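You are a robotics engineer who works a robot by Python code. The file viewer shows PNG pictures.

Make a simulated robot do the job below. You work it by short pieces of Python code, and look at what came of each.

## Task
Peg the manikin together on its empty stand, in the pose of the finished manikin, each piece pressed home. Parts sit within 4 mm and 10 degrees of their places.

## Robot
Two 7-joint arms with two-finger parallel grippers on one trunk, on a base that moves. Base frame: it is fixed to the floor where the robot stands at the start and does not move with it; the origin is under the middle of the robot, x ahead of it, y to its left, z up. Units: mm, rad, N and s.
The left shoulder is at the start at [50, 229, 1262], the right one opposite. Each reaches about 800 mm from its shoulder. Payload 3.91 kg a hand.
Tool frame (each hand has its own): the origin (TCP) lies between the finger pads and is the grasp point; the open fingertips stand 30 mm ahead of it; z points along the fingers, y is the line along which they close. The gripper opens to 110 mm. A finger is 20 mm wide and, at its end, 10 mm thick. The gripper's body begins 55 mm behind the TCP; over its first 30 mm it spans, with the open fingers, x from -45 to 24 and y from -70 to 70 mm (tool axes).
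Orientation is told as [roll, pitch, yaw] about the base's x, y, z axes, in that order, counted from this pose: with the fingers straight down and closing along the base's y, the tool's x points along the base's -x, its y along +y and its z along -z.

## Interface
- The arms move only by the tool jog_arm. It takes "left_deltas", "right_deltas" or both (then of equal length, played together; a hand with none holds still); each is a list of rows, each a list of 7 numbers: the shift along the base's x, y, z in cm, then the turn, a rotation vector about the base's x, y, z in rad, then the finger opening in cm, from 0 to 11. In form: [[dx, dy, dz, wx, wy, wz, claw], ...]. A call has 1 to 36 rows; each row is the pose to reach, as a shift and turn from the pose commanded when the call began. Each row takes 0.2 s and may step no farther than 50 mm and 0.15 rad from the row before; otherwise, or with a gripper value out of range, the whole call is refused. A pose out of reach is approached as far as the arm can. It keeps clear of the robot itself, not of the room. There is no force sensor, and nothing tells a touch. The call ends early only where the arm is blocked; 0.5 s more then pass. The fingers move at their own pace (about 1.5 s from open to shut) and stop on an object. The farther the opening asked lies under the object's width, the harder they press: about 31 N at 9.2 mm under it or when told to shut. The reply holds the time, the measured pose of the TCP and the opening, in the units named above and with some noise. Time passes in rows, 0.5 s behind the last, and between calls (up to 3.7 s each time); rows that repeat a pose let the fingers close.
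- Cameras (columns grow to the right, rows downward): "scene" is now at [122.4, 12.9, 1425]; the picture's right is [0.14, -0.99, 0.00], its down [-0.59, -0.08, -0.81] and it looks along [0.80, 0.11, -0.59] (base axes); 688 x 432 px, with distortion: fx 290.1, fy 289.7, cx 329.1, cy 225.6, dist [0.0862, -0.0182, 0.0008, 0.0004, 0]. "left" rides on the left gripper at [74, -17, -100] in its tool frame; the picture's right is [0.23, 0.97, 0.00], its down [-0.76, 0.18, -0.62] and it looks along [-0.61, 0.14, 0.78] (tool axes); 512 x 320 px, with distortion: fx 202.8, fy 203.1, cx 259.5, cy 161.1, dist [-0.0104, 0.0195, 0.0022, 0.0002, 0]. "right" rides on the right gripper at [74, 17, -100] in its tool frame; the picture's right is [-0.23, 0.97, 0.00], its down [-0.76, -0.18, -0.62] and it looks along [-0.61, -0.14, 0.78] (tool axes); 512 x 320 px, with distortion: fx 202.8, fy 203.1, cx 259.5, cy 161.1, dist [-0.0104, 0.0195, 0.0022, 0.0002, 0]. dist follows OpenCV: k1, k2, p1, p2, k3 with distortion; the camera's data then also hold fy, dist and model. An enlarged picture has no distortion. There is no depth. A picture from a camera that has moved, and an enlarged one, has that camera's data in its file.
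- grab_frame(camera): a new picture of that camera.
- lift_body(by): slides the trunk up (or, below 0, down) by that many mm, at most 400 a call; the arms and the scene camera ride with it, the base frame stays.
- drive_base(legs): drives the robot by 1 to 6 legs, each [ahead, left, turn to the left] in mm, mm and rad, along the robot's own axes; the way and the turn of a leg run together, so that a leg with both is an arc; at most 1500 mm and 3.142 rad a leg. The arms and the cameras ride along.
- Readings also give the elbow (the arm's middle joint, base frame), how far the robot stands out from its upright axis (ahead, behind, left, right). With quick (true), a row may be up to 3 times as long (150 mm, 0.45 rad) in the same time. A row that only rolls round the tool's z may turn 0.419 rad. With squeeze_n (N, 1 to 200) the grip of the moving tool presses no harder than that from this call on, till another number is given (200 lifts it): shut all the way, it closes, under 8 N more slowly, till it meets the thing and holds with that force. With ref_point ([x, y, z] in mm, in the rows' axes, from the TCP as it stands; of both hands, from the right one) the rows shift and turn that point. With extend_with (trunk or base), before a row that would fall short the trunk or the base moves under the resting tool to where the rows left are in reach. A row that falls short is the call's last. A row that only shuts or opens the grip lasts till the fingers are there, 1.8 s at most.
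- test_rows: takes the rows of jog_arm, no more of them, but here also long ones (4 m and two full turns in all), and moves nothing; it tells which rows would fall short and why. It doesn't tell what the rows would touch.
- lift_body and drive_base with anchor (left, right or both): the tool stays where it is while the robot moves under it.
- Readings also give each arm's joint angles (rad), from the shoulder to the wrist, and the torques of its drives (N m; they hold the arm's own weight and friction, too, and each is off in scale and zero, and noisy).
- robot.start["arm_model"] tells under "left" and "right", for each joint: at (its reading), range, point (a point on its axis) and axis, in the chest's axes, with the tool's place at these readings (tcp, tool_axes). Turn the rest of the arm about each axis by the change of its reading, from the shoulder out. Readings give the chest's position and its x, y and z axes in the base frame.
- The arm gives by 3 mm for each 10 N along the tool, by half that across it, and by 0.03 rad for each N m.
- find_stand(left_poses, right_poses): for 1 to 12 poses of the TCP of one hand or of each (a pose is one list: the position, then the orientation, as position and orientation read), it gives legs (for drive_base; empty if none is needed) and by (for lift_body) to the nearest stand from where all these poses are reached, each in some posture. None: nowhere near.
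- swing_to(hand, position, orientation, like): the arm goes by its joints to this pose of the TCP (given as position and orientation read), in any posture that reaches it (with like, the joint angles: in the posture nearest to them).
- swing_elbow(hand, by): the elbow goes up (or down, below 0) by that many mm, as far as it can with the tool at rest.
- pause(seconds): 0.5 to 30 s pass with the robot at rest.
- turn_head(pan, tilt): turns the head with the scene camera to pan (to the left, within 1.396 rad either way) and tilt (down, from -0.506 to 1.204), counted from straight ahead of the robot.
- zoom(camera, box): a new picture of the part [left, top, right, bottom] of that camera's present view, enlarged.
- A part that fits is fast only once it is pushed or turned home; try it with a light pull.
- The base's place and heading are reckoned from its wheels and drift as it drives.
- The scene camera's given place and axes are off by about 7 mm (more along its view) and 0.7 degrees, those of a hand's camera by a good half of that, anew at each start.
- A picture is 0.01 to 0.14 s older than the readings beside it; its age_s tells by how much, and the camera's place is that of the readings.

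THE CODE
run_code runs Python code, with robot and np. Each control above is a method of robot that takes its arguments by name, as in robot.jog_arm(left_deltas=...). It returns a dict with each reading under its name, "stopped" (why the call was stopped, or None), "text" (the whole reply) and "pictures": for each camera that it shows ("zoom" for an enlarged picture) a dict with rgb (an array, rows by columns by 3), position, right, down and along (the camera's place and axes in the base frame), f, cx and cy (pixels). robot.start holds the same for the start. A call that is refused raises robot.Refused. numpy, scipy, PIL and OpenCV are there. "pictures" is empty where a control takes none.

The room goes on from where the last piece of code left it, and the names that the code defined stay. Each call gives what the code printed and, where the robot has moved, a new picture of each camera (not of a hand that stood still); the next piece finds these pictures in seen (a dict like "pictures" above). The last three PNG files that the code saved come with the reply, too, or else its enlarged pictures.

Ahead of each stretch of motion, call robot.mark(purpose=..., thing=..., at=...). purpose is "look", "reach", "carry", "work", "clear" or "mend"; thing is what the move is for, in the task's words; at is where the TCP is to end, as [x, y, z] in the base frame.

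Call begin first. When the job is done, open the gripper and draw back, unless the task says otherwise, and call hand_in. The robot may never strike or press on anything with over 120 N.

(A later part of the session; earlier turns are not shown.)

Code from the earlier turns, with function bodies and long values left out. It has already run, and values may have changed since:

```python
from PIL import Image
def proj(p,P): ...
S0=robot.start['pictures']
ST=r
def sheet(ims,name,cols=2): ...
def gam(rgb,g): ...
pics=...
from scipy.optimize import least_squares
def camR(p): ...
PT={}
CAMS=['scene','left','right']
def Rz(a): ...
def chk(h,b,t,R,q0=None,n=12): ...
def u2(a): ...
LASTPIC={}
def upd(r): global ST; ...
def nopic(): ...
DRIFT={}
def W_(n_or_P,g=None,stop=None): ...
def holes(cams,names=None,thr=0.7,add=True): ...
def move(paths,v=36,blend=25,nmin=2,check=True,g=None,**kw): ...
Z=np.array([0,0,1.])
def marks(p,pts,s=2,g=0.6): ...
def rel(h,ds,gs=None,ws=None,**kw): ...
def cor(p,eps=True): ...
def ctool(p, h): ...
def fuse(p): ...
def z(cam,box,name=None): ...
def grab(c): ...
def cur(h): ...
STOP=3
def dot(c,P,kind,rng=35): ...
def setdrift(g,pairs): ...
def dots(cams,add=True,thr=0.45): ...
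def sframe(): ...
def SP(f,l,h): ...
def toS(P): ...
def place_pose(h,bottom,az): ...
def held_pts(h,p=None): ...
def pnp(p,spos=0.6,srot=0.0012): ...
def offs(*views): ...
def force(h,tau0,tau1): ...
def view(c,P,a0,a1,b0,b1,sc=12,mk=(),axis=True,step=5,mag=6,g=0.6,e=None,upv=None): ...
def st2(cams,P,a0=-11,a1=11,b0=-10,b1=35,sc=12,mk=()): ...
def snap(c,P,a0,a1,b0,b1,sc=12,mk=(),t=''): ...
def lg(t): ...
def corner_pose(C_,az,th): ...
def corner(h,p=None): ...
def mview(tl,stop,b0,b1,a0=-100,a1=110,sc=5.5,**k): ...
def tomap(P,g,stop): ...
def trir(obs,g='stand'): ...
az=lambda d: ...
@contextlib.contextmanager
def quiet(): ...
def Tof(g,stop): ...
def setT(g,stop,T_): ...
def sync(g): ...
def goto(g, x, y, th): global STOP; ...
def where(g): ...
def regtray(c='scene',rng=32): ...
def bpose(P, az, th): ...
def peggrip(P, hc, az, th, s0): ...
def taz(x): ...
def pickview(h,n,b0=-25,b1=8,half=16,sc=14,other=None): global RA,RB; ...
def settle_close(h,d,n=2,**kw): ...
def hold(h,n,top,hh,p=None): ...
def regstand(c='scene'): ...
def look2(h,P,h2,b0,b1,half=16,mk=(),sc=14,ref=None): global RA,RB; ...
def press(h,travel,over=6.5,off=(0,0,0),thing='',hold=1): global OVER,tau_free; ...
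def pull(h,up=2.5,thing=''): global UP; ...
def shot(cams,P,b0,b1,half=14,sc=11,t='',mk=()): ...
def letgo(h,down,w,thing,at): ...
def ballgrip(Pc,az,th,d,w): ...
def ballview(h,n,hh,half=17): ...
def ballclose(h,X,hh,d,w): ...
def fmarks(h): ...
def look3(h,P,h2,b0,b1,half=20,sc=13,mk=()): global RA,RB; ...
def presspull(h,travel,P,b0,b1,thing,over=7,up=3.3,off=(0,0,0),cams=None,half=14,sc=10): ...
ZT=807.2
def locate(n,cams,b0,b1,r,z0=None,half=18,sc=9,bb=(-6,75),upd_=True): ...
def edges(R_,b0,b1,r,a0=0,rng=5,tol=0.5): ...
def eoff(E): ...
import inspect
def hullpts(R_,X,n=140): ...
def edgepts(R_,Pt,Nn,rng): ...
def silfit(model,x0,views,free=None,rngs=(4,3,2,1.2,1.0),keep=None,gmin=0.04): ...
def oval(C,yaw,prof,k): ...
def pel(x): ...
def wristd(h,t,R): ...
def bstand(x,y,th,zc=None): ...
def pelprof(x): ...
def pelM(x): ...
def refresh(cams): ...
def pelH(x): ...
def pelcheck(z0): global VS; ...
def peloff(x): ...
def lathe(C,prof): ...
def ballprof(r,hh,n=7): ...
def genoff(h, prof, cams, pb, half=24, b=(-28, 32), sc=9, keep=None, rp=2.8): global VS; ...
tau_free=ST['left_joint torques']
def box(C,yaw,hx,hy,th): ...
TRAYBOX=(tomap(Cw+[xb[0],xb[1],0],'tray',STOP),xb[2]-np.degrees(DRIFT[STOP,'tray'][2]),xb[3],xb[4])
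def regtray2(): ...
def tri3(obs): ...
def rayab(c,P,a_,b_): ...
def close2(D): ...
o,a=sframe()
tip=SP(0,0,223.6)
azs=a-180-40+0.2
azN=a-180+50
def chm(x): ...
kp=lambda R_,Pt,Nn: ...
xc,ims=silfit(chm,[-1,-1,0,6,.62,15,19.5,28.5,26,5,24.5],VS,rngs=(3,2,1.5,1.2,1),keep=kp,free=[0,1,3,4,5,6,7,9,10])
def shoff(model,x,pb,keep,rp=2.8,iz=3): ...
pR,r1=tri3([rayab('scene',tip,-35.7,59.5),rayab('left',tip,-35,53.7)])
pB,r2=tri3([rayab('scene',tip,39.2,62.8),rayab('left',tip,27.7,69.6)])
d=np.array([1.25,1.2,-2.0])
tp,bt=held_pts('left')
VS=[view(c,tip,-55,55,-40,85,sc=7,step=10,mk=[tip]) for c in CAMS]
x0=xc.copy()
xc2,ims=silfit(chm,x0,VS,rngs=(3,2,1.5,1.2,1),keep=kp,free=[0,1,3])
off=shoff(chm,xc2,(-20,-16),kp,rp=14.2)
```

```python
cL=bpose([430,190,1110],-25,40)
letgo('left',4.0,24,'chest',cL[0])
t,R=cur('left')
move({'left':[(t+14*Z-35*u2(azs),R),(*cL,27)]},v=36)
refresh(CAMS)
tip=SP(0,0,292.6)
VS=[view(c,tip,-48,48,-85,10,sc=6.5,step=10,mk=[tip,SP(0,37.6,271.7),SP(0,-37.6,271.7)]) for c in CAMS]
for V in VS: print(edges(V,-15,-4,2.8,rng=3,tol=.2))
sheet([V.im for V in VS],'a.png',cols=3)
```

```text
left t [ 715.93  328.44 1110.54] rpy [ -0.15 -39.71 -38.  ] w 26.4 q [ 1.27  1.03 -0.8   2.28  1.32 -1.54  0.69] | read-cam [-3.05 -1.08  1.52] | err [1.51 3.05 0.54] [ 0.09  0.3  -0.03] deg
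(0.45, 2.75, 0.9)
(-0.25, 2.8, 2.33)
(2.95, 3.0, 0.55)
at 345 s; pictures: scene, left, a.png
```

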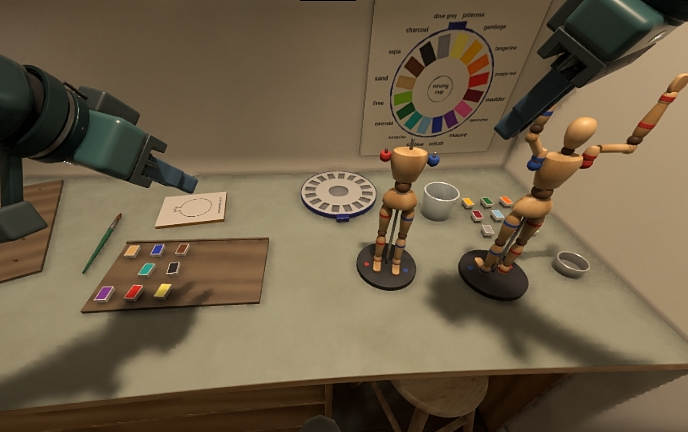

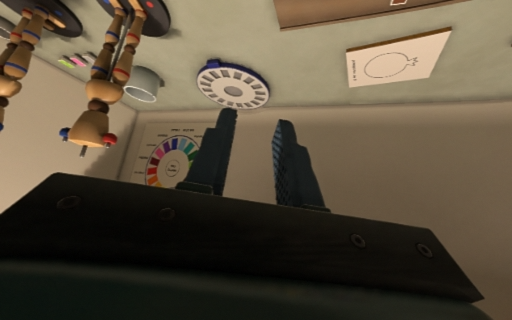

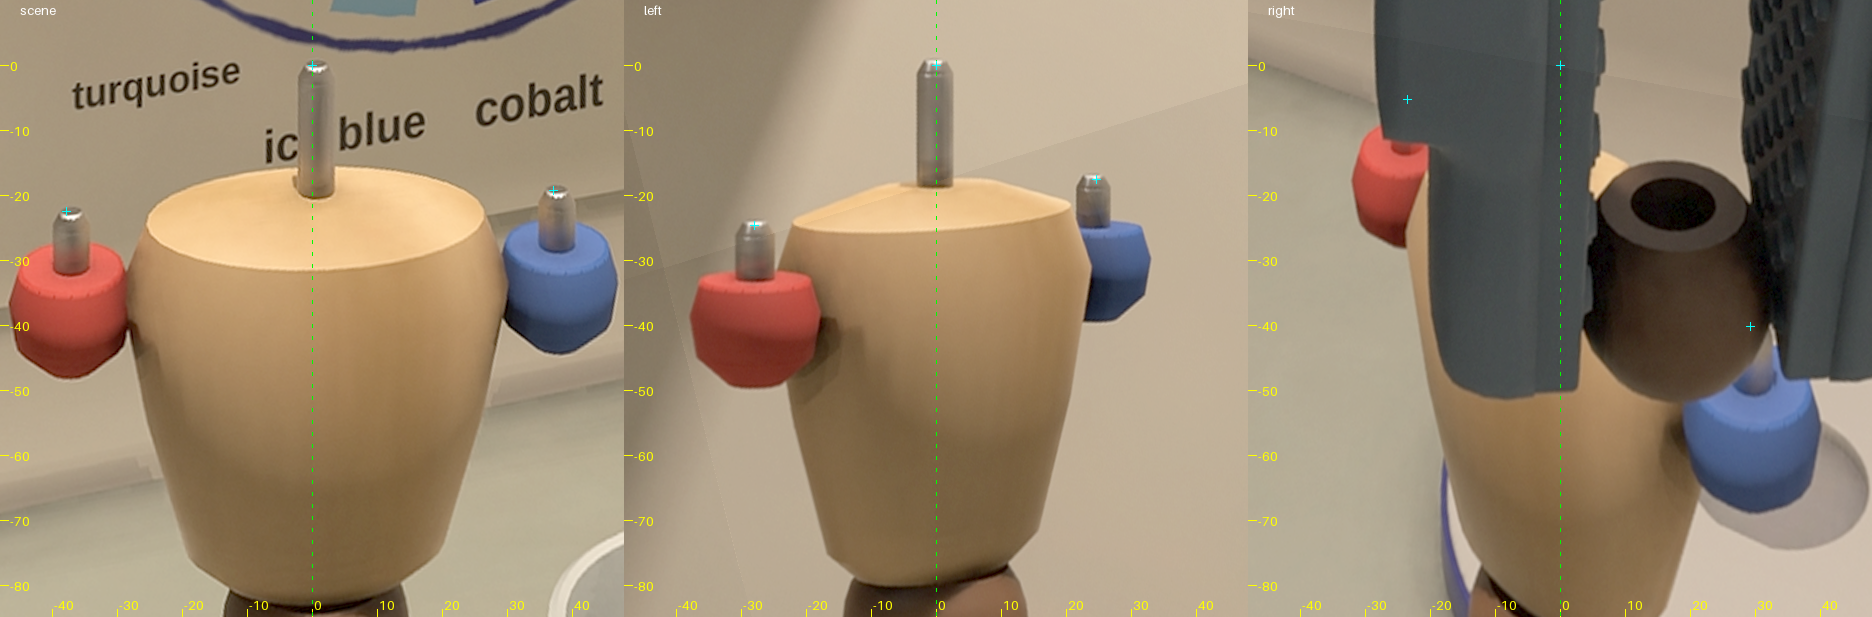

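```python
azs=azN;t1,R1=place_pose('right',tip+6*Z,azs)
robot.mark(purpose='carry',thing='neck ball onto the chest peg',at=(t1-25*Z).tolist())
move({'right':[(t1+14*Z-15*u2(azs),R1),(t1,R1)]},v=22)
SB=ballprof(7.5,11.0)
off=genoff('right',SB,['right','scene','left'],(-14,-6),half=18,b=(-22,24),sc=12)
```

```text
right t [ 753.75  -24.03 1142.33] rpy [  0.17 -25.31  24.96] w 13.7 q [ 1.58  0.6  -1.05  1.54  1.45 -1.67  0.24] | read-cam [-1.29 -1.14 -0.87] | err [ 1.03 -0.27  0.42] [ 0.27 -0.2   0.14] deg
held bottom rel tip [ 1.13 -0.1   6.47]
right part 0.85 z 6.5 peg (0.15, 2.6, 1.06)
scene part 1.64 z 6.8 peg (0.5, 2.8, 1.22)
left part -0.66 z 7.5 peg (-0.7, 2.8, 2.46)
off [ 0.03 -0.95  0.  ] [0.22, -0.33, 0.25]
at 347 s; pictures: scene, right, a.png
```

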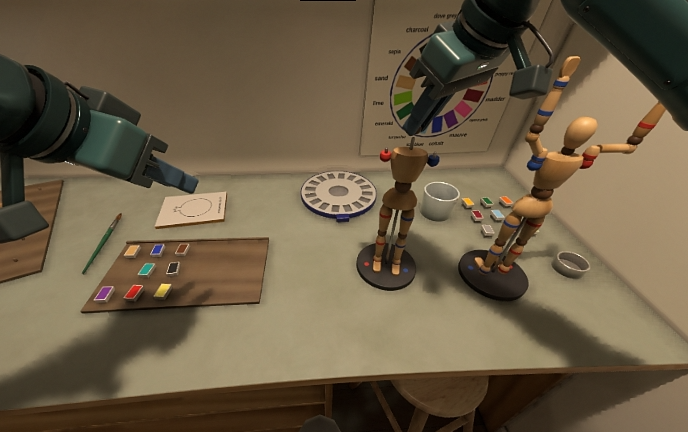

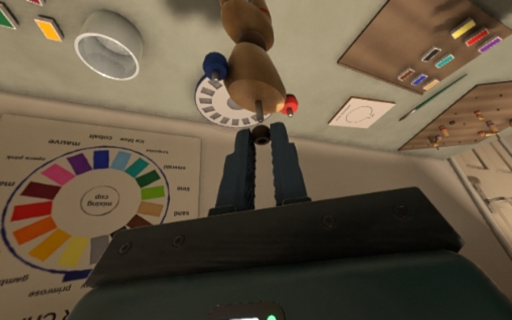

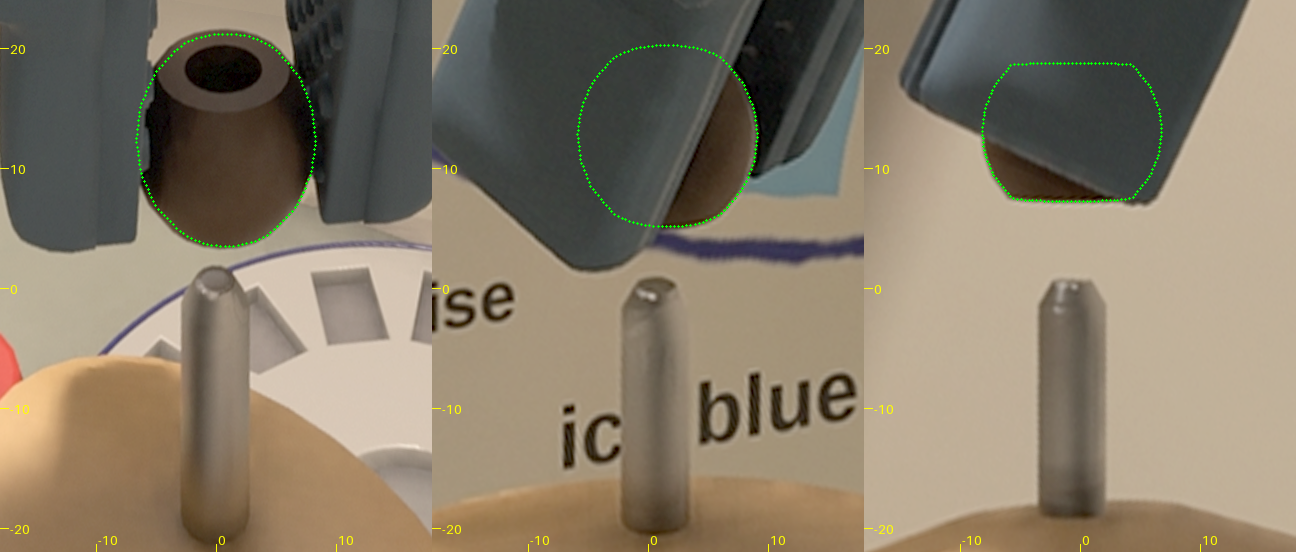

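```python
SB=ballprof(7.65,11.2)
d=-off-4.5*Z
rel('right',[d*.6,d,d])
off=genoff('right',SB,['right','scene','left'],(-14,-6),half=18,b=(-22,24),sc=12)
```

```text
held bottom rel tip [0.29 2.36 3.02]
right part -1.79 z 3.1 peg (-0.95, 2.85, 1.05)
scene part -0.01 z 2.6 peg (0.2, 2.85, 1.19)
left part -0.3 z 3.4 peg (-0.7, 2.8, 2.52)
off [-0.67  0.66  0.  ] [0.02, -0.03, 0.02]
at 348 s; pictures: scene, right, a.png
```

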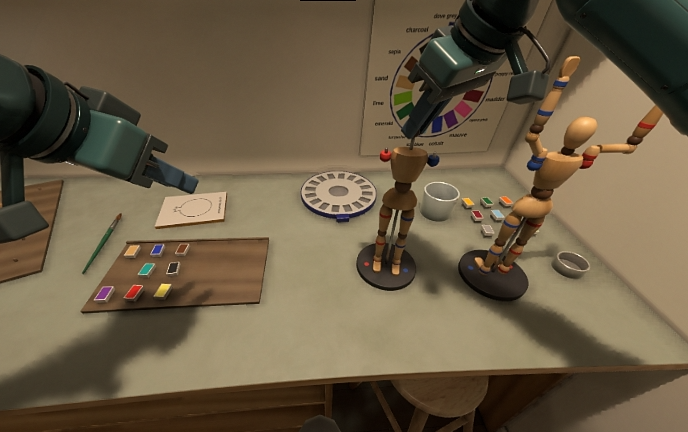

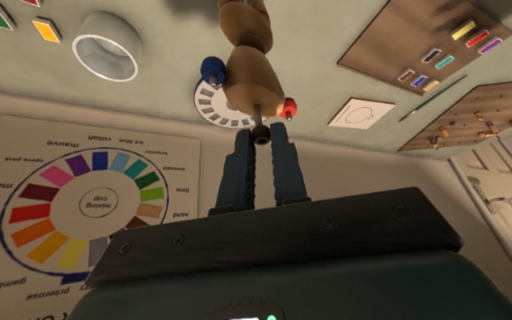

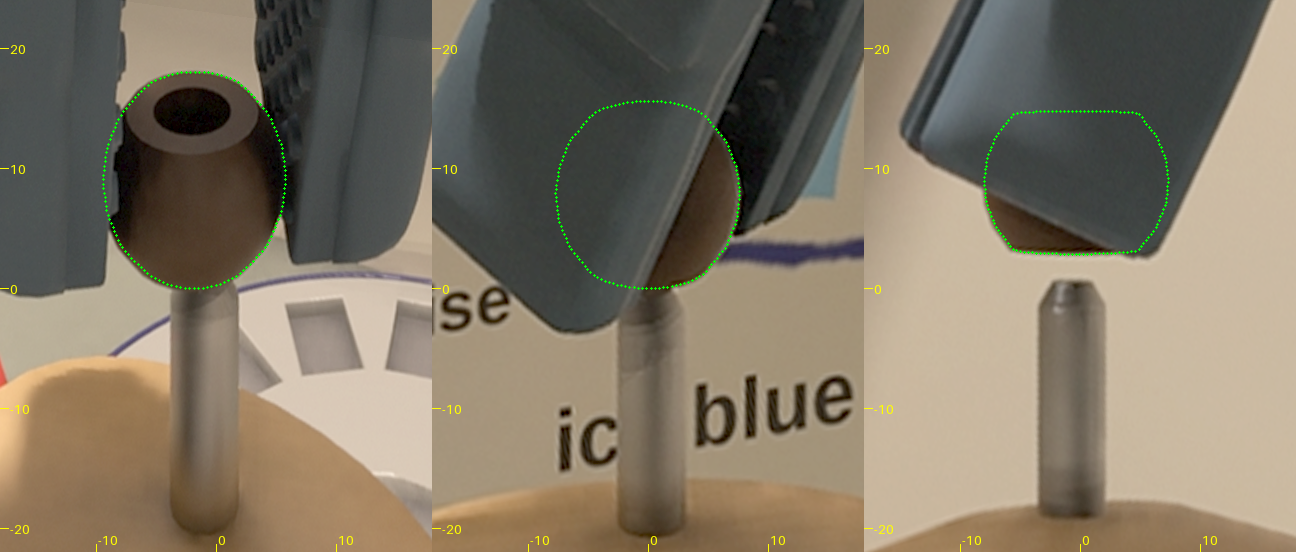

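```python
def thread(h,gap,length,off,thing,cams,over=4.0,first=5,gain=1.15):
    global tau_free
    tau_free=ST[h+'_joint torques']
    robot.mark(purpose='work',thing=thing,at=(cur(h)[0]-(gap+length)*Z).tolist())
    o_=-off*gain;k1=gap+first
    rel(h,[o_-k*Z for k in(0.8,k1*.4,k1*.7,k1)])
    Fz=force(h,tau_free,ST[h+'_joint torques']);print('in',Fz)
    A=shot(cams[:2],tip,-24,18,half=16,sc=10,t='in')
    if Fz[2]<3.5:
        L=length-first
        rel(h,[-k*Z for k in(L*.3,L*.65,L*.9,L+over*.4,L+over*.8,L+over)])
        print('down',force(h,tau_free,ST[h+'_joint torques']))
        A+=shot(cams,tip,-32,10,half=16,sc=10,t='down')
    sheet(A,'a.png',cols=len(A))
thread('right',2.3,19,off,'neck ball threaded onto the chest peg',['right','left','scene'])
```

```text
in [-0.22 -0.65  0.37]
in right held top, bottom in stand frame [ -1.06  -0.91 298.4 ] [ -1.08  -0.97 287.4 ]
down [-0.35 -0.03  7.7 ]
down right held top, bottom in stand frame [  0.04   0.02 284.53] [ -0.08  -0.09 273.54]
at 351 s; pictures: scene, right, a.png
```

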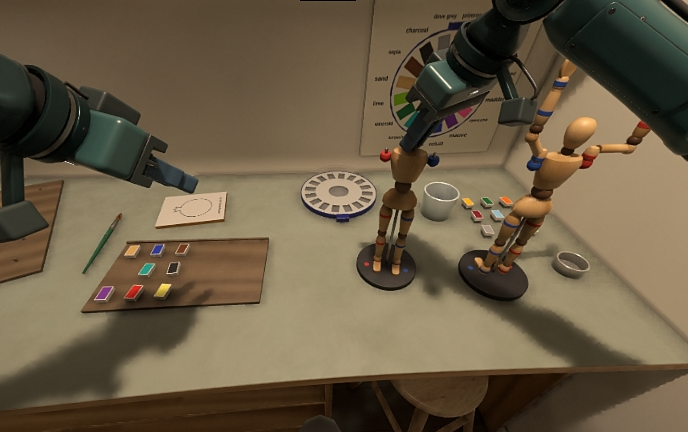

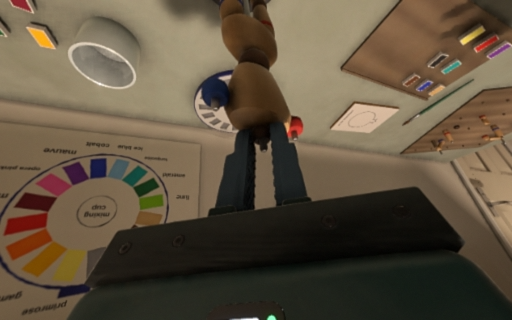

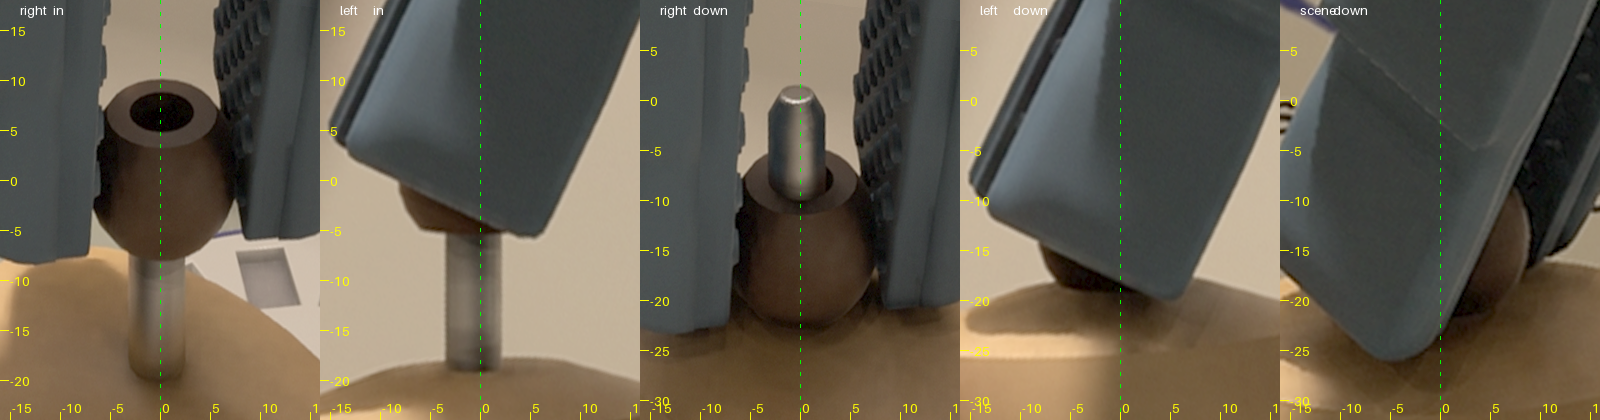

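```python
cR=bpose([410,-200,1110],15,30)
letgo('right',-5.0,27,'neck ball',cR[0])
t,R=cur('right')
move({'right':[(t+24*Z-16*u2(azs),R),(t+26*Z-70*u2(azs),R),cR]},v=36)
refresh(CAMS)
VS=[view(c,tip,-30,30,-40,10,sc=9,step=10,mk=[tip]) for c in CAMS]
sheet([V.im for V in VS],'a.png',cols=3)
print({k:v for k,v in robot.start.items() if k not in('pictures','arm_model','text')})
Q={h:np.array(ST[h+'_joint angles']) for h in('left','right')}
for (x,y,th,zc) in((412,930,-0.022,1144),(412,930,-0.022,1030),(400,930,-0.2,1144),(390,960,-0.35,1144)):
    for al,tt in((-67,45),(-62,45),(-58,48)):
        t,R=peggrip(PT['bsh'],ZT+1,al,tt,5);print(x,y,th,zc,al,tt,end=' ');chk('left',(x,y,th,zc),t,R)
```

```text
right t [ 609.1   -49.84 1109.76] rpy [  0.23 -30.04   1.61] w 27.7 q [ 1.51  0.99 -0.99  2.25  1.44 -1.7   0.93] | read-cam [ 0.79  0.68 -0.52] | err [ 2.32  0.16 -0.24] [ 0.2  -0.03 -0.21] deg
{'stopped': None, 'clock': 0.0, 'left_position': [518.3, 211.4, 1091.1], 'left_orientation': [0.002, 0.0, -0.001], 'left_width': 109.7, 'left_joint angles': [1.611, 0.707, -1.567, 1.522, -1.543, 1.602, -2.325], 'left_joint torques': [14.58, 0.82, 7.48, -2.09, 0.23, 0.0, -0.13], 'left_elbow': [297.6, 412.7, 1269.8], 'right_position': [540.4, -221.1, 1019.8], 'right_orientation': [0.0, -0.002, 0.001], 'right_width': 110.0, 'right_joint angles': [0.904, 0.393, -0.567, 1.393, 0.757, -2.011, 0.483], 'right_joint torques': [13.26, 4.19, 4.76, 3.57, 0.4, 0.08, 0.1], 'right_elbow': [291.6, -341.3, 1095.5], 'trunk travel left (down, up)': [-482.0, 21.0], 'robot x, y, heading': [1.6, 0.6, -0.0], 'stands out': [587.0, 295.0, 478.0, 409.0], 'chest position': [-0.2, -0.2, 1261.6], 'chest axes': [[1.0, 0.0, 0.0], [0.0, 1.0, 0.0], [0.0, 0.0, 1.0]], 'head pan, tilt': [0.138, 0.634]}
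412 930 -0.022 1144 -67 45 left err 10.6 0.006 q [ 1.26 -0.04 -0.75  0.06  1.53 -1.03 -1.4 ] margin 0.02 sh-wr 611 elbow [ 765. 1125. 1064.] wrist [1051. 1109.  970.]
412 930 -0.022 1144 -62 45 left err 0.0 0.000 q [ 1.17  0.05 -0.79  0.33  1.46 -0.97 -1.16] margin 0.29 sh-wr 608 elbow [ 758. 1153. 1035.] wrist [1048. 1106.  971.]
412 930 -0.022 1144 -58 48 left err 0.0 0.000 q [ 1.08  0.14 -0.82  0.56  1.45 -0.89 -1.  ] margin 0.52 sh-wr 598 elbow [ 746. 1180. 1009.] wrist [1034. 1107.  963.]
412 930 -0.022 1030 -67 45 left err 0.0 0.000 q [ 1.29  0.15 -0.86  0.55  1.49 -1.17 -0.98] margin 0.52 sh-wr 598 elbow [ 768. 1183.  958.] wrist [1060. 1111.  971.]
412 930 -0.022 1030 -62 45 left err 0.0 0.000 q [ 1.26  0.21 -0.9   0.71  1.45 -1.11 -0.81] margin 0.61 sh-wr 586 elbow [ 763. 1200.  947.] wrist [1048. 1106.  971.]
412 930 -0.022 1030 -58 48 left err 0.0 0.000 q [ 1.2   0.26 -0.91  0.84  1.43 -1.02 -0.69] margin 0.67 sh-wr 573 elbow [ 756. 1217.  932.] wrist [1034. 1107.  963.]
400 930 -0.2 1144 -67 45 left err 0.0 0.000 q [ 1.04  0.36 -0.76  0.63  1.49 -1.04 -1.09] margin 0.60 sh-wr 592 elbow [ 771. 1185. 1008.] wrist [1060. 1111.  971.]
400 930 -0.2 1144 -62 45 left err 0.0 0.000 q [ 1.01  0.4  -0.8   0.76  1.45 -0.96 -0.92] margin 0.73 sh-wr 581 elbow [ 764. 1200. 1000.] wrist [1048. 1106.  971.]
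400 930 -0.2 1144 -58 48 left err 0.0 0.000 q [ 0.95  0.44 -0.8   0.87  1.44 -0.87 -0.82] margin 0.83 sh-wr 570 elbow [ 755. 1214.  989.] wrist [1034. 1107.  963.]
390 960 -0.35 1144 -67 45 left err 0.0 0.000 q [ 0.94  0.55 -0.74  0.84  1.49 -0.99 -0.94] margin 0.81 sh-wr 573 elbow [ 781. 1222.  996.] wrist [1060. 1111.  971.]
390 960 -0.35 1144 -62 45 left err 0.0 0.000 q [ 0.92  0.59 -0.78  0.94  1.45 -0.91 -0.78] margin 0.90 sh-wr 562 elbow [ 777. 1233.  994.] wrist [1048. 1106.  971.]
390 960 -0.35 1144 -58 48 left err 0.0 0.000 q [ 0.87  0.62 -0.79  1.02  1.43 -0.81 -0.68] margin 0.99 sh-wr 552 elbow [ 769. 1246.  987.] wrist [1034. 1107.  963.]
at 354 s; pictures: scene, right, a.png
```

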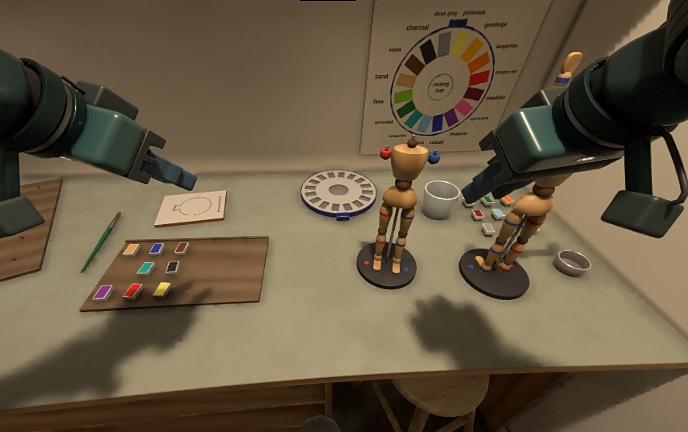

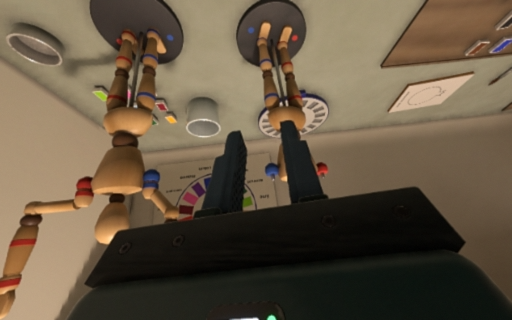

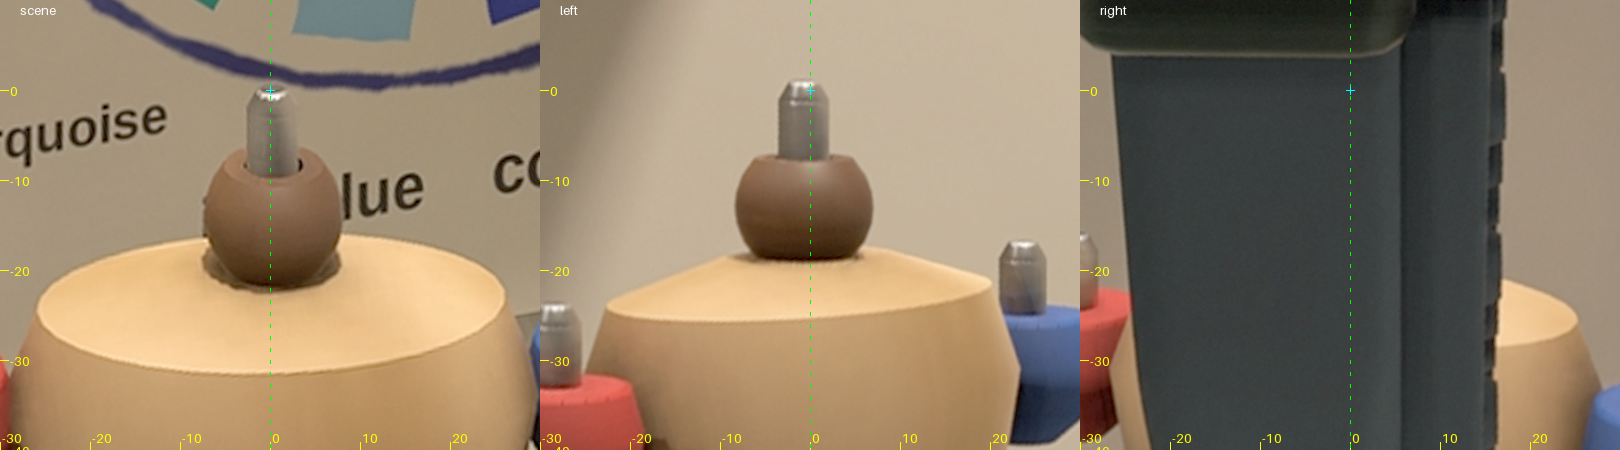

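```python
found=[]
def scan(v,name,depth=0):
    if isinstance(v,dict):
        if 'rgb' in v and 'along' in v:
            found.append((name,v.get('cam'),np.round(v['position']).tolist(),round(float(np.degrees(np.arcsin(-v['along'][2])))),round(v['f'])));return
        if depth<3:
            for k,x in list(v.items())[:60]: scan(x,name+'[%r]'%(k,),depth+1)
    elif isinstance(v,(list,tuple)) and depth<3 and len(v)<60:
        for i,x in enumerate(v): scan(x,name+'[%d]'%i,depth+1)
for k,v in list(globals().items()):
    if not k.startswith('_') and k!='found': scan(v,k)
scan(robot.start,'start')
for f_ in found:
    if f_[4]<400: print(f_)
print(robot.start['text'][:1500])
import os;print(sorted(os.listdir('.'))[:50])
```

```text
("seen['scene']", None, [369.0, 209.0, 1301.0], 41, 290)
("seen['right']", None, [494.0, -36.0, 1160.0], 22, 203)
("seen['left']", None, [610.0, 389.0, 1140.0], 12, 203)
("S0['scene']", 'scene', [122.0, 13.0, 1425.0], 36, 290)
("S0['right']", 'right', [466.0, -203.0, 1120.0], 52, 203)
("S0['left']", 'left', [445.0, 194.0, 1191.0], 51, 203)
('sc', 'scene', [122.0, 13.0, 1425.0], 36, 290)
("T['R1']", 'right', [748.0, 764.0, 1119.0], 51, 309)
("O0['bfore'][2][0]", 'right', [748.0, 764.0, 1119.0], 51, 309)
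("O0['rfoot'][1][0]", 'right', [748.0, 764.0, 1119.0], 51, 309)
("O0['waist'][2][0]", 'right', [748.0, 764.0, 1119.0], 51, 309)
("O0['kneeA'][2][0]", 'right', [748.0, 764.0, 1119.0], 51, 309)
("O0['bshin'][1][0]", 'right', [748.0, 764.0, 1119.0], 51, 309)
("O0['pelvis'][1][0]", 'right', [748.0, 764.0, 1119.0], 51, 309)
("O0['ballR'][2][0]", 'right', [748.0, 764.0, 1119.0], 51, 309)
("O0['pin2'][2][0]", 'right', [748.0, 764.0, 1119.0], 51, 309)
("O0['pin3'][2][0]", 'right', [748.0, 764.0, 1119.0], 51, 309)
("O0['pin4'][2][0]", 'right', [748.0, 764.0, 1119.0], 51, 309)
("O0['pin5'][2][0]", 'right', [748.0, 764.0, 1119.0], 51, 309)
("O0['cR'][2][0]", 'right', [748.0, 764.0, 1119.0], 51, 309)
("pics['scene']", 'scene', [408.0, 975.0, 1417.0], 41, 290)
("pics['right']", 'right', [748.0, 764.0, 1119.0], 51, 203)
("pics['left']", 'left', [738.0, 1160.0, 1191.0], 51, 203)
("S['right']", 'right', [494.0, -36.0, 1159.0], 22, 203)
("S['scene']", 'scene', [369.0, 209.0, 1301.0], 41, 290)
("S['left']", 'left', [610.0, 389.0, 1140.0], 12, 203)
('FOB[8][1]', 'left', [738.0, 1160.0, 1191.0], 51, 203)
('FOB[9][1]', 'left', [738.0, 1160.0, 1191.0], 51, 203)
('FOB[10][1]', 'left', [738.0, 1160.0, 1191.0], 51, 203)
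('FOB[11][1]', 'right', [748.0, 764.0, 1119.0], 51, 203)
('FOB[12][1]', 'right', [748.0, 764.0, 1119.0], 51, 203)
('FOB[13][1]', 'right', [748.0, 764.0, 1119.0], 51, 203)
('s2', 'scene', [414.0, 973.0, 1414.0], 42, 290)
('s0', 'scene', [129.0, 12.0, 1423.0], 37, 290)
("LASTPIC['right']", 'right', [494.0, -36.0, 1159.0], 22, 203)
("LASTPIC['scene']", 'scene', [369.0, 209.0, 1301.0], 41, 290)
("LASTPIC['left']", 'left', [610.0, 389.0, 1140.0], 12, 203)
("start['pictures']['scene']", 'scene', [122.0, 13.0, 1425.0], 36, 290)
("start['pictures']['right']", 'right', [466.0, -203.0, 1120.0], 52, 203)
("start['pictures']['left']", 'left', [445.0, 194.0, 1191.0], 51, 203)
clock: 0.0
left_position: [518.3, 211.4, 1091.1]
left_orientation: [0.002, 0.0, -0.001]
left_width: 109.7
left_joint angles: [1.611, 0.707, -1.567, 1.522, -1.543, 1.602, -2.325]
left_joint torques: [14.58, 0.82, 7.48, -2.09, 0.23, 0.0, -0.13]
left_elbow: [297.6, 412.7, 1269.8]
right_position: [540.4, -221.1, 1019.8]
right_orientation: [0.0, -0.002, 0.001]
right_width: 110.0
right_joint angles: [0.904, 0.393, -0.567, 1.393, 0.757, -2.011, 0.483]
right_joint torques: [13.26, 4.19, 4.76, 3.57, 0.4, 0.08, 0.1]
right_elbow: [291.6, -341.3, 1095.5]
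trunk travel left (down, up): [-482.0, 21.0]
robot x, y, heading: [1.6, 0.6, -0.0]
stands out: [587.0, 295.0, 478.0, 409.0]
chest position: [-0.2, -0.2, 1261.6]
chest axes: [[1.0, 0.0, 0.0], [0.0, 1.0, 0.0], [0.0, 0.0, 1.0]]
head pan, tilt: [0.138, 0.634]
['.link', '.mark', '.new', '.shown', 'a.png', 'b.png', 'c.png', 'dummy.png', 'now.json', 'pics', 'printed.txt']
at 354 s; pictures: none, as the robot has not moved
```

```python
p=pics['scene'];Image.fromarray(gam(p['rgb'],.55)).resize((1376,864),Image.LANCZOS).save('a.png')
p=S0['scene'];Image.fromarray(gam(p['rgb'],.55)).resize((1376,864),Image.LANCZOS).save('b.png')
```

```text
at 354 s; pictures: a.png, b.png
```

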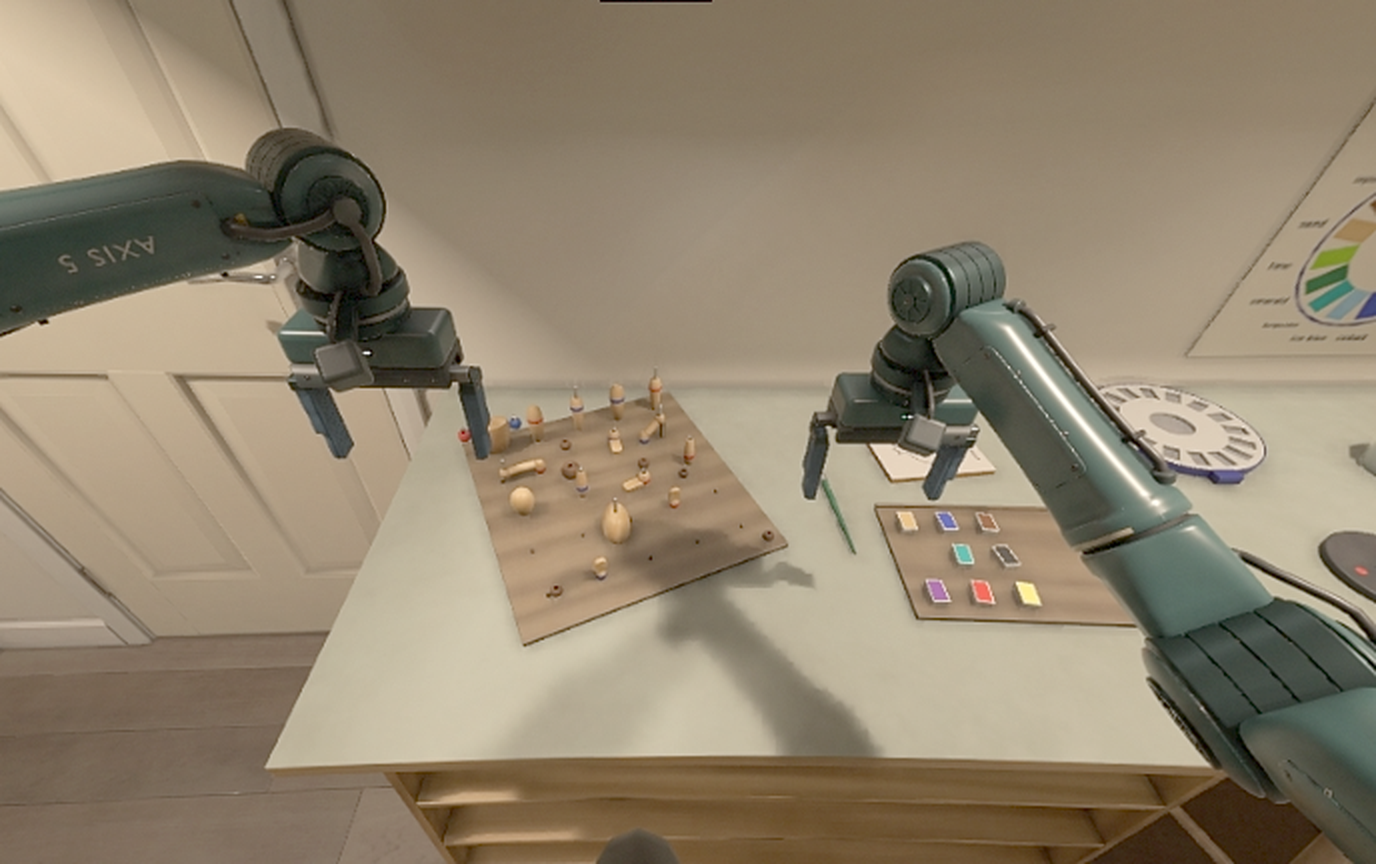

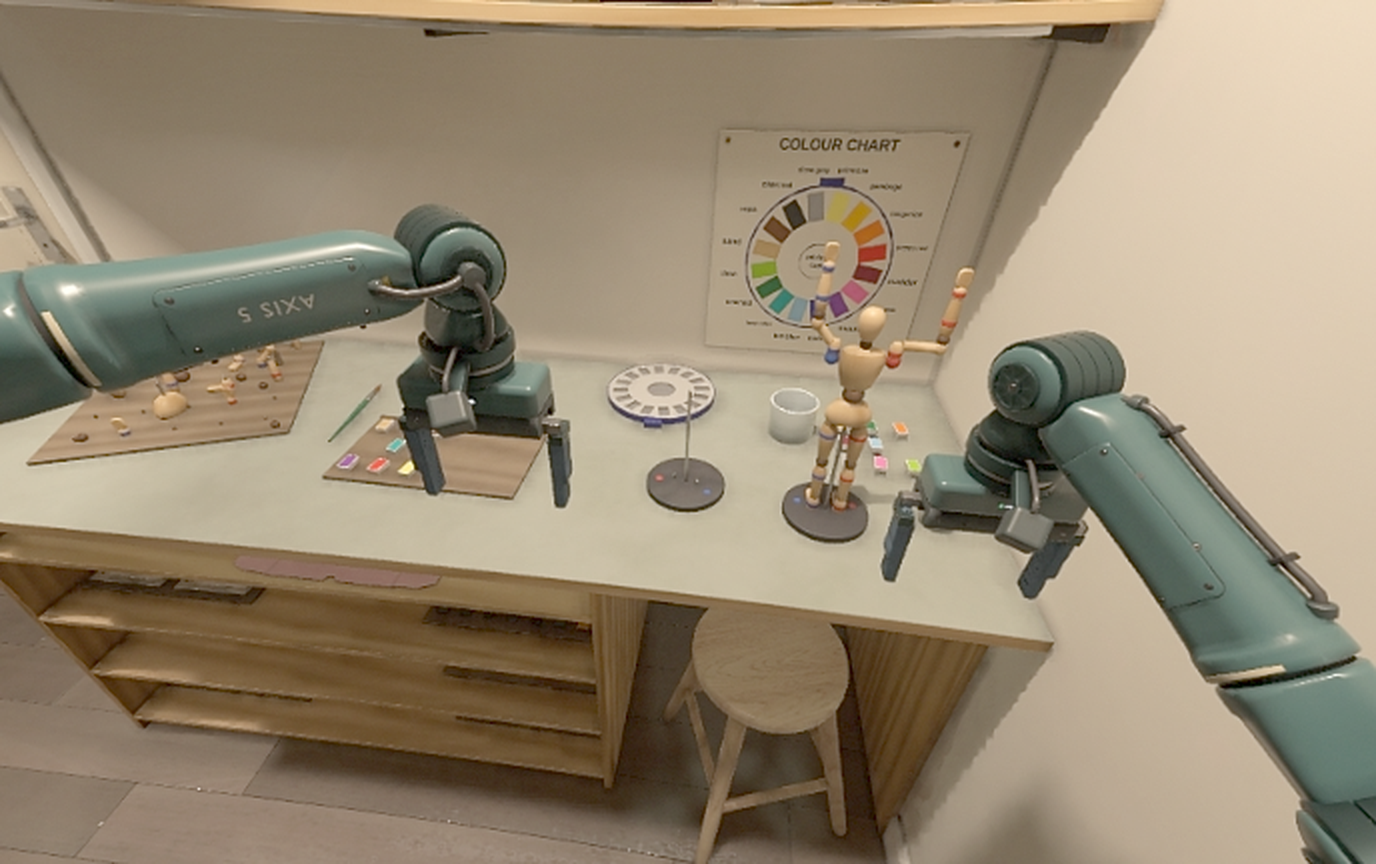

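```python
robot.mark(purpose='reach',thing='blue upper arm and elbow ball on the tray',at=W_('bsh').tolist())
goto('tray',413,925,-0.04)
upd(robot.lift_body(by=-110))
for c in CAMS: grab(c)
regtray()
keepD=dict(DRIFT);im=regtray2();print(keepD[STOP,'tray'],DRIFT[STOP,'tray']);DRIFT.update(keepD)
with quiet(): holes(CAMS)
for c in CAMS: pnp(LASTPIC[c])
Pb=(W_('bsh')+W_('barm'))/2*[1,1,0]+ZT*Z
ims=[view(c,Pb,-45,45,-15,80,sc=6,step=10,mk=[W_('bsh'),W_('barm')]).im for c in CAMS]
sheet(ims,'a.png',cols=3);print(ST['chest position'])
```

```text
base [428.8, 909.6, -0.181] dt 6.599999999999966
drift [  34.53 -119.01] -9.152333082506239
{'ballL': [-0.0, 0.0], 'ballM': [0.0, -0.0]} robot in map [400.95 929.08  -0.02]
(np.float64(0.0773254670559513), [0, 0, 0])
fit [-0.01  0.07  0.68] mad 0.54
drift [  34.5  -118.86] -8.47024860045879
robot in map [399.97 936.32  -0.03]
[  34.53 -119.01   -0.16] [  34.5  -118.86   -0.15]
[432.6, 906.6, 1034.2]
at 362 s; pictures: scene, right, left, a.png
```

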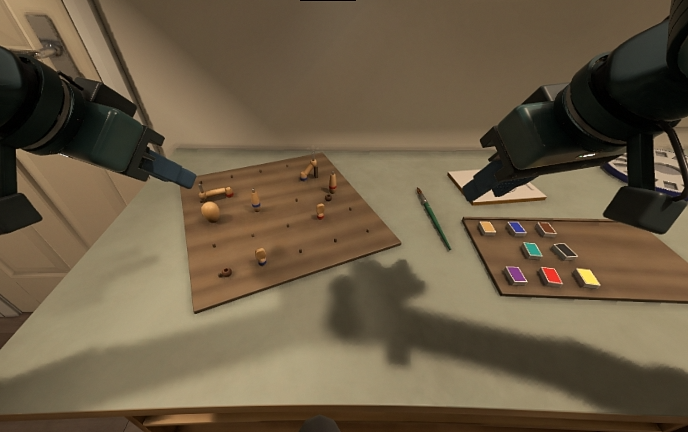

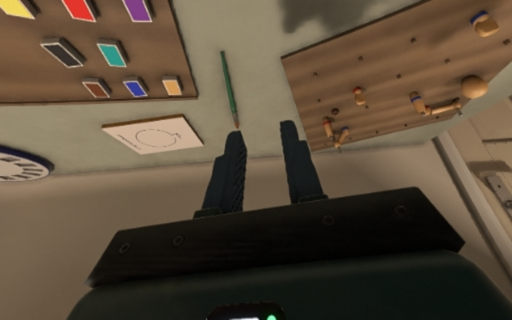

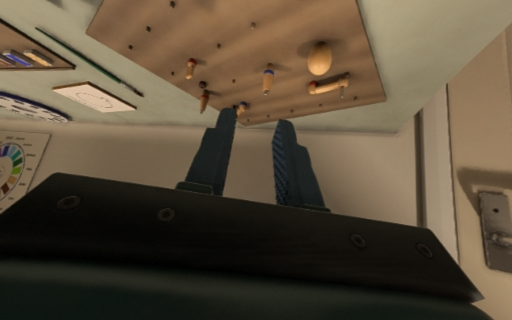

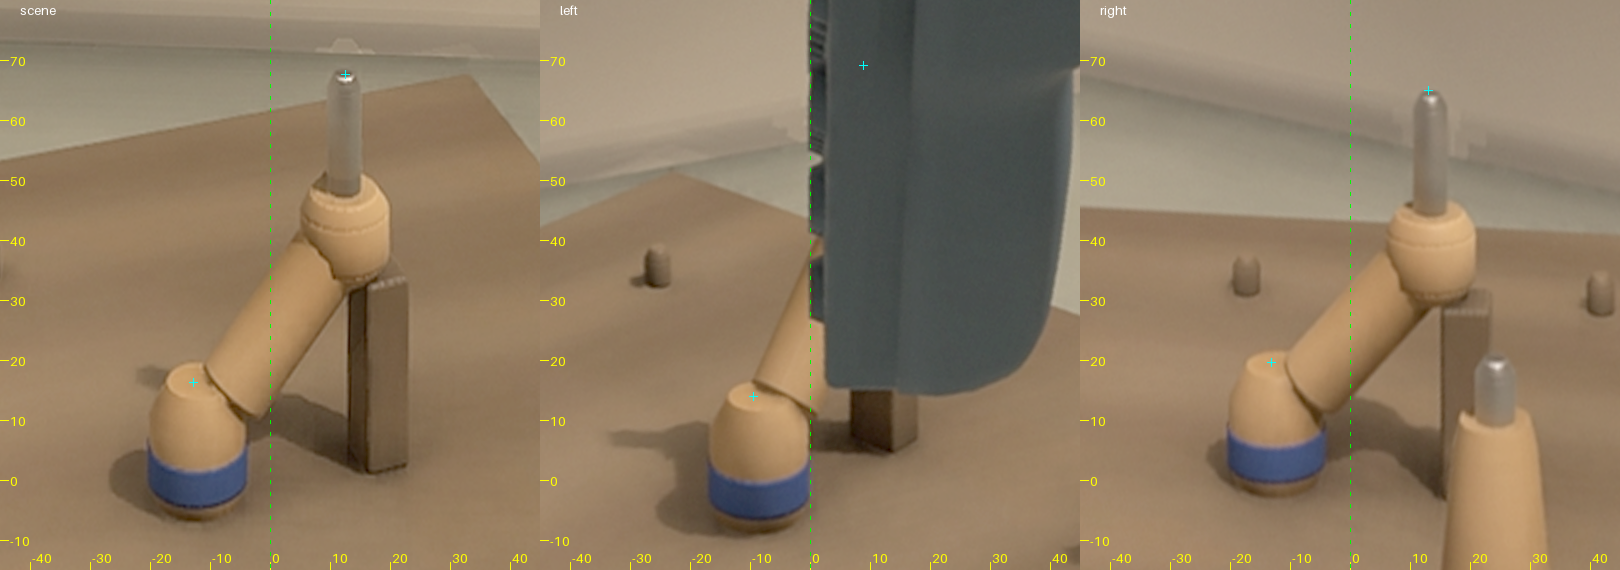

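```python
def rectfit(V,C,x0,free,rngs):
    x=np.array(x0,float)
    def sides(x):
        R=Rz(np.radians(x[2]));out=[]
        for nx,ny in((1,0),(-1,0),(0,1),(0,-1)):
            n=R@[nx,ny,0];tt=R@[-ny,nx,0];h=x[3] if nx else x[4];l=x[4] if nx else x[3];c=C+[x[0],x[1],0]+h*n
            if (V.o-c)@n>0: c=c-6.5*Z
            out.append((c,tt,l,n))
        return out
    def ab(X):
        q=np.array(V.pr(X));return q if q.shape[1]==2 else q.T
    for rng in rngs:
        D=[]
        for c,tt,l,n in sides(x):
            Pt=ab(c+np.linspace(-l+8,l-8,50)[:,None]*tt);Nn=np.tile([n@V.e,n@V.up],(50,1));E,g=edgepts(V,Pt,Nn,rng);D.append(E[g>0.04])
        def res(y):
            xx=x.copy();xx[free]=y;o=[]
            for (c,tt,l,n),E in zip(sides(xx),D):
                q=ab(np.array([c,c+tt,c-tt]))[0];o.append((E-q)@[n@V.e,n@V.up])
            return np.concatenate(o)
        r=least_squares(res,x[free],loss='cauchy',f_scale=.5);x[free]=r.x
    print('rect',x.round(2),'mad',np.median(abs(r.fun)).round(2));return x
C=W_(TRAYBOX[0],'tray');V=view('scene',C,-300,300,-290,290,sc=2.5,step=50,e=[0,-1,0],upv=[1,0,0],mag=4)
x=rectfit(V,C,[0,0,taz(22.7),*TRAYBOX[2:]],[0,1,2,3,4],(4,3,2,1.5))
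TRAYBOX=(tomap(C+[x[0],x[1],0],'tray',STOP),x[2]-taz(0),x[3],x[4]);print(TRAYBOX)
src=inspect.getsource(regtray2).replace("x,ims=silfit(m,best[1],[V],rngs=(9,6,4,2.5,1.5,1.2))","x=rectfit(V,C,[best[1][0],best[1][1],y0+best[1][2],*TRAYBOX[2:]],[0,1,2],(9,7,5,3,2,1.5));x[2]-=y0").replace(";return ims[0]","")
exec(src)
keepD=dict(DRIFT);DRIFT[STOP,'tray']=DRIFT[STOP,'tray']+[-17,25,0.02];regtray2();print(keepD[STOP,'tray'],DRIFT[STOP,'tray']);DRIFT.update(keepD)
PT['bsh'][:2]=[1120.2,969.3]
Q={h:np.array(ST[h+'_joint angles']) for h in('left','right')};b=(*ST['robot x, y, heading'],ST['chest position'][2])
azA=taz(-65);tA,RA_=peggrip(W_('bsh'),ZT+1.8,azA,45,2.0);chk('left',b,tA,RA_)
nopic()
```

```text
rect [ -0.13   0.11  13.53 190.14 179.48] mad 0.1
(array([1013.12, 1017.35,  807.2 ]), np.float64(22.679059838396217), np.float64(190.13701311879478), np.float64(179.4811828996424))
(np.float64(0.07646916272085715), [12, -27, -1])
rect [ 16.97 -24.92  13.52 190.14 179.48] mad 0.1
drift [  34.54 -119.07] -9.162560026663261
robot in map [400.95 929.03  -0.02]
[  34.53 -119.01   -0.16] [  34.54 -119.07   -0.16]
left err 0.0 0.000 q [ 1.34  0.08 -0.83  0.39  1.47 -1.14 -1.04] margin 0.36 sh-wr 606 elbow [ 821. 1080.  976.] wrist [1104.  980.  972.]
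at 362 s; pictures: dummy.png
```

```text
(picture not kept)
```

```python
def cambox(p,hw=21,hh=21,z0=-24,z1=1):
    Rc=camR(p);return np.array([p['position']+Rc@[x,y,z_] for x in(-hw,hw) for y in(-hh,hh) for z_ in(z0,z1)])
ims=[]
for h in('left','right'):
    B=cambox(cor(LASTPIC[h]));c=proj(cor(LASTPIC['scene']),B.mean(0));x0=np.clip(c[0]-86,0,688-172);y0=np.clip(c[1]-54,0,432-108)
    p=z('scene',[x0,y0,x0+172,y0+108]);ims.append(marks(p,B,s=1.3,g=.45))
sheet(ims,'a.png')
for al,tt in((-63,45),(-62,46),(-61,47)):
    t,R=peggrip(W_('bsh'),ZT+1.8,taz(al),tt,2.0);chk('left',b,t,R)
```

```text
left err 0.0 0.000 q [ 1.31  0.11 -0.85  0.49  1.46 -1.12 -0.95] margin 0.45 sh-wr 602 elbow [ 821. 1091.  967.] wrist [1099.  978.  972.]
left err 0.0 0.000 q [ 1.29  0.14 -0.86  0.55  1.46 -1.1  -0.91] margin 0.51 sh-wr 598 elbow [ 820. 1099.  960.] wrist [1096.  980.  969.]
left err 0.0 0.000 q [ 1.27  0.16 -0.86  0.6   1.46 -1.07 -0.88] margin 0.56 sh-wr 595 elbow [ 819. 1106.  954.] wrist [1092.  982.  966.]
at 362 s; pictures: a.png
```

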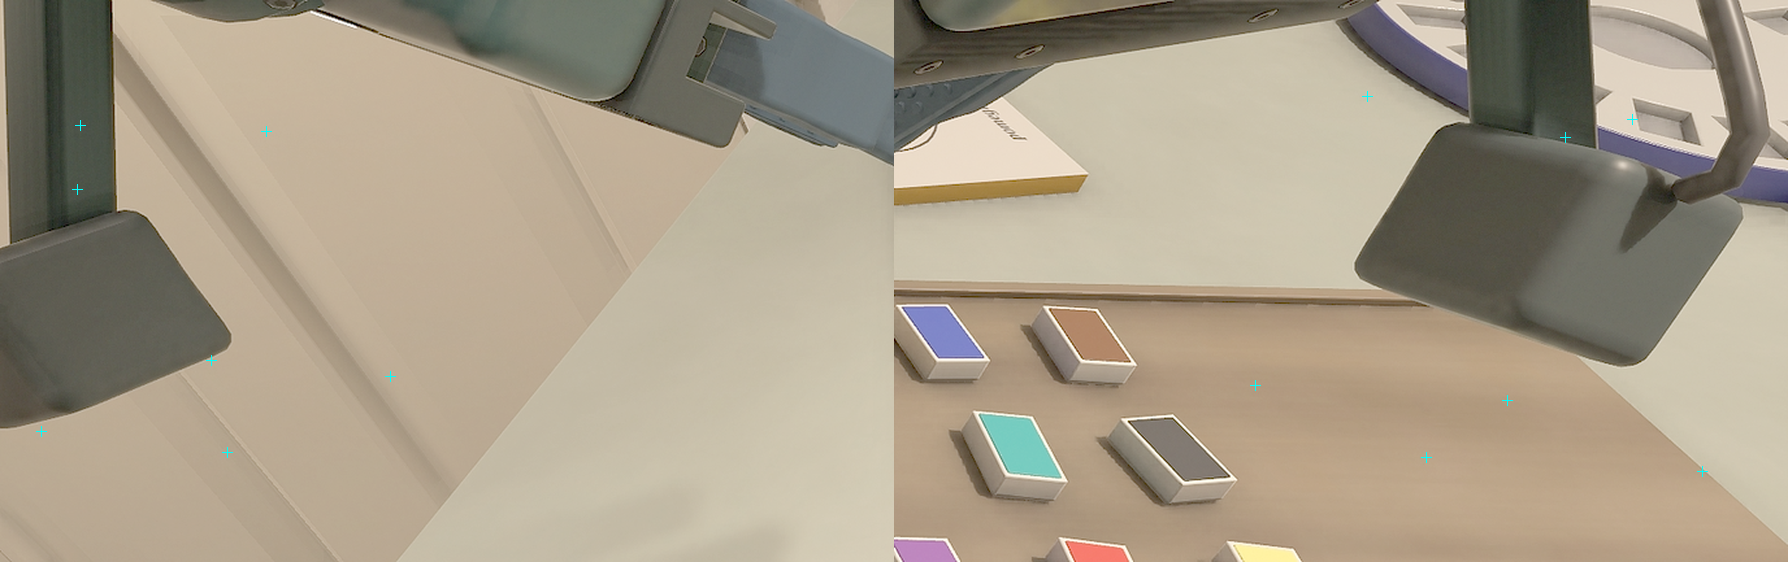

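```python
azA=taz(-62);tA,RA_=peggrip(W_('bsh'),ZT+1.8,azA,48,2.0)
robot.mark(purpose='reach',thing='blue upper arm',at=tA.tolist())
move({'left':[(tA+85*Z-22*u2(azA),RA_,32),(tA+25*Z-6*u2(azA),RA_,32),(tA+5*Z,RA_,32)]},v=30)
def trayview(h,P,cams,half=26,b=(-8,50),sc=10,mk=()):
    global VS
    for c in cams:
        grab(c)
        with quiet(): holes([c])
        pnp(LASTPIC[c])
    t,R=ctool(LASTPIC[h],h);print('point in tool',R.T@(P-t),'corner rel. point',corner(h)-P)
    VS=[view(c,P,-half,half,*b,sc=sc,mk=[P]+list(mk)+fmarks(h)) for c in cams];sheet([V.im for V in VS],'a.png',cols=len(VS))
Pk=W_('bsh')*[1,1,0]+ZT*Z
trayview('left',Pk,['left','scene','right'],half=30,b=(-8,70),mk=[W_('bsh'),W_('barm')])
print(edges(VS[0],0,4,8.2,rng=4))
```

```text
left t [1138.62  850.89  839.16] rpy [ -0.42 -48.11 -70.86] w 32.1 q [ 1.26  0.17 -0.85  0.62  1.48 -1.08 -0.9 ] | read-cam [-3.03 -0.39 -0.12] | err [-1.09 -0.77 -2.34] [-0.19  0.23 -0.02] deg
point in tool [11.92  1.34 33.91] corner rel. point [-1.77  1.11  4.04]
(0.55, 8.2, 2.05)
at 366 s; pictures: scene, left, a.png
```

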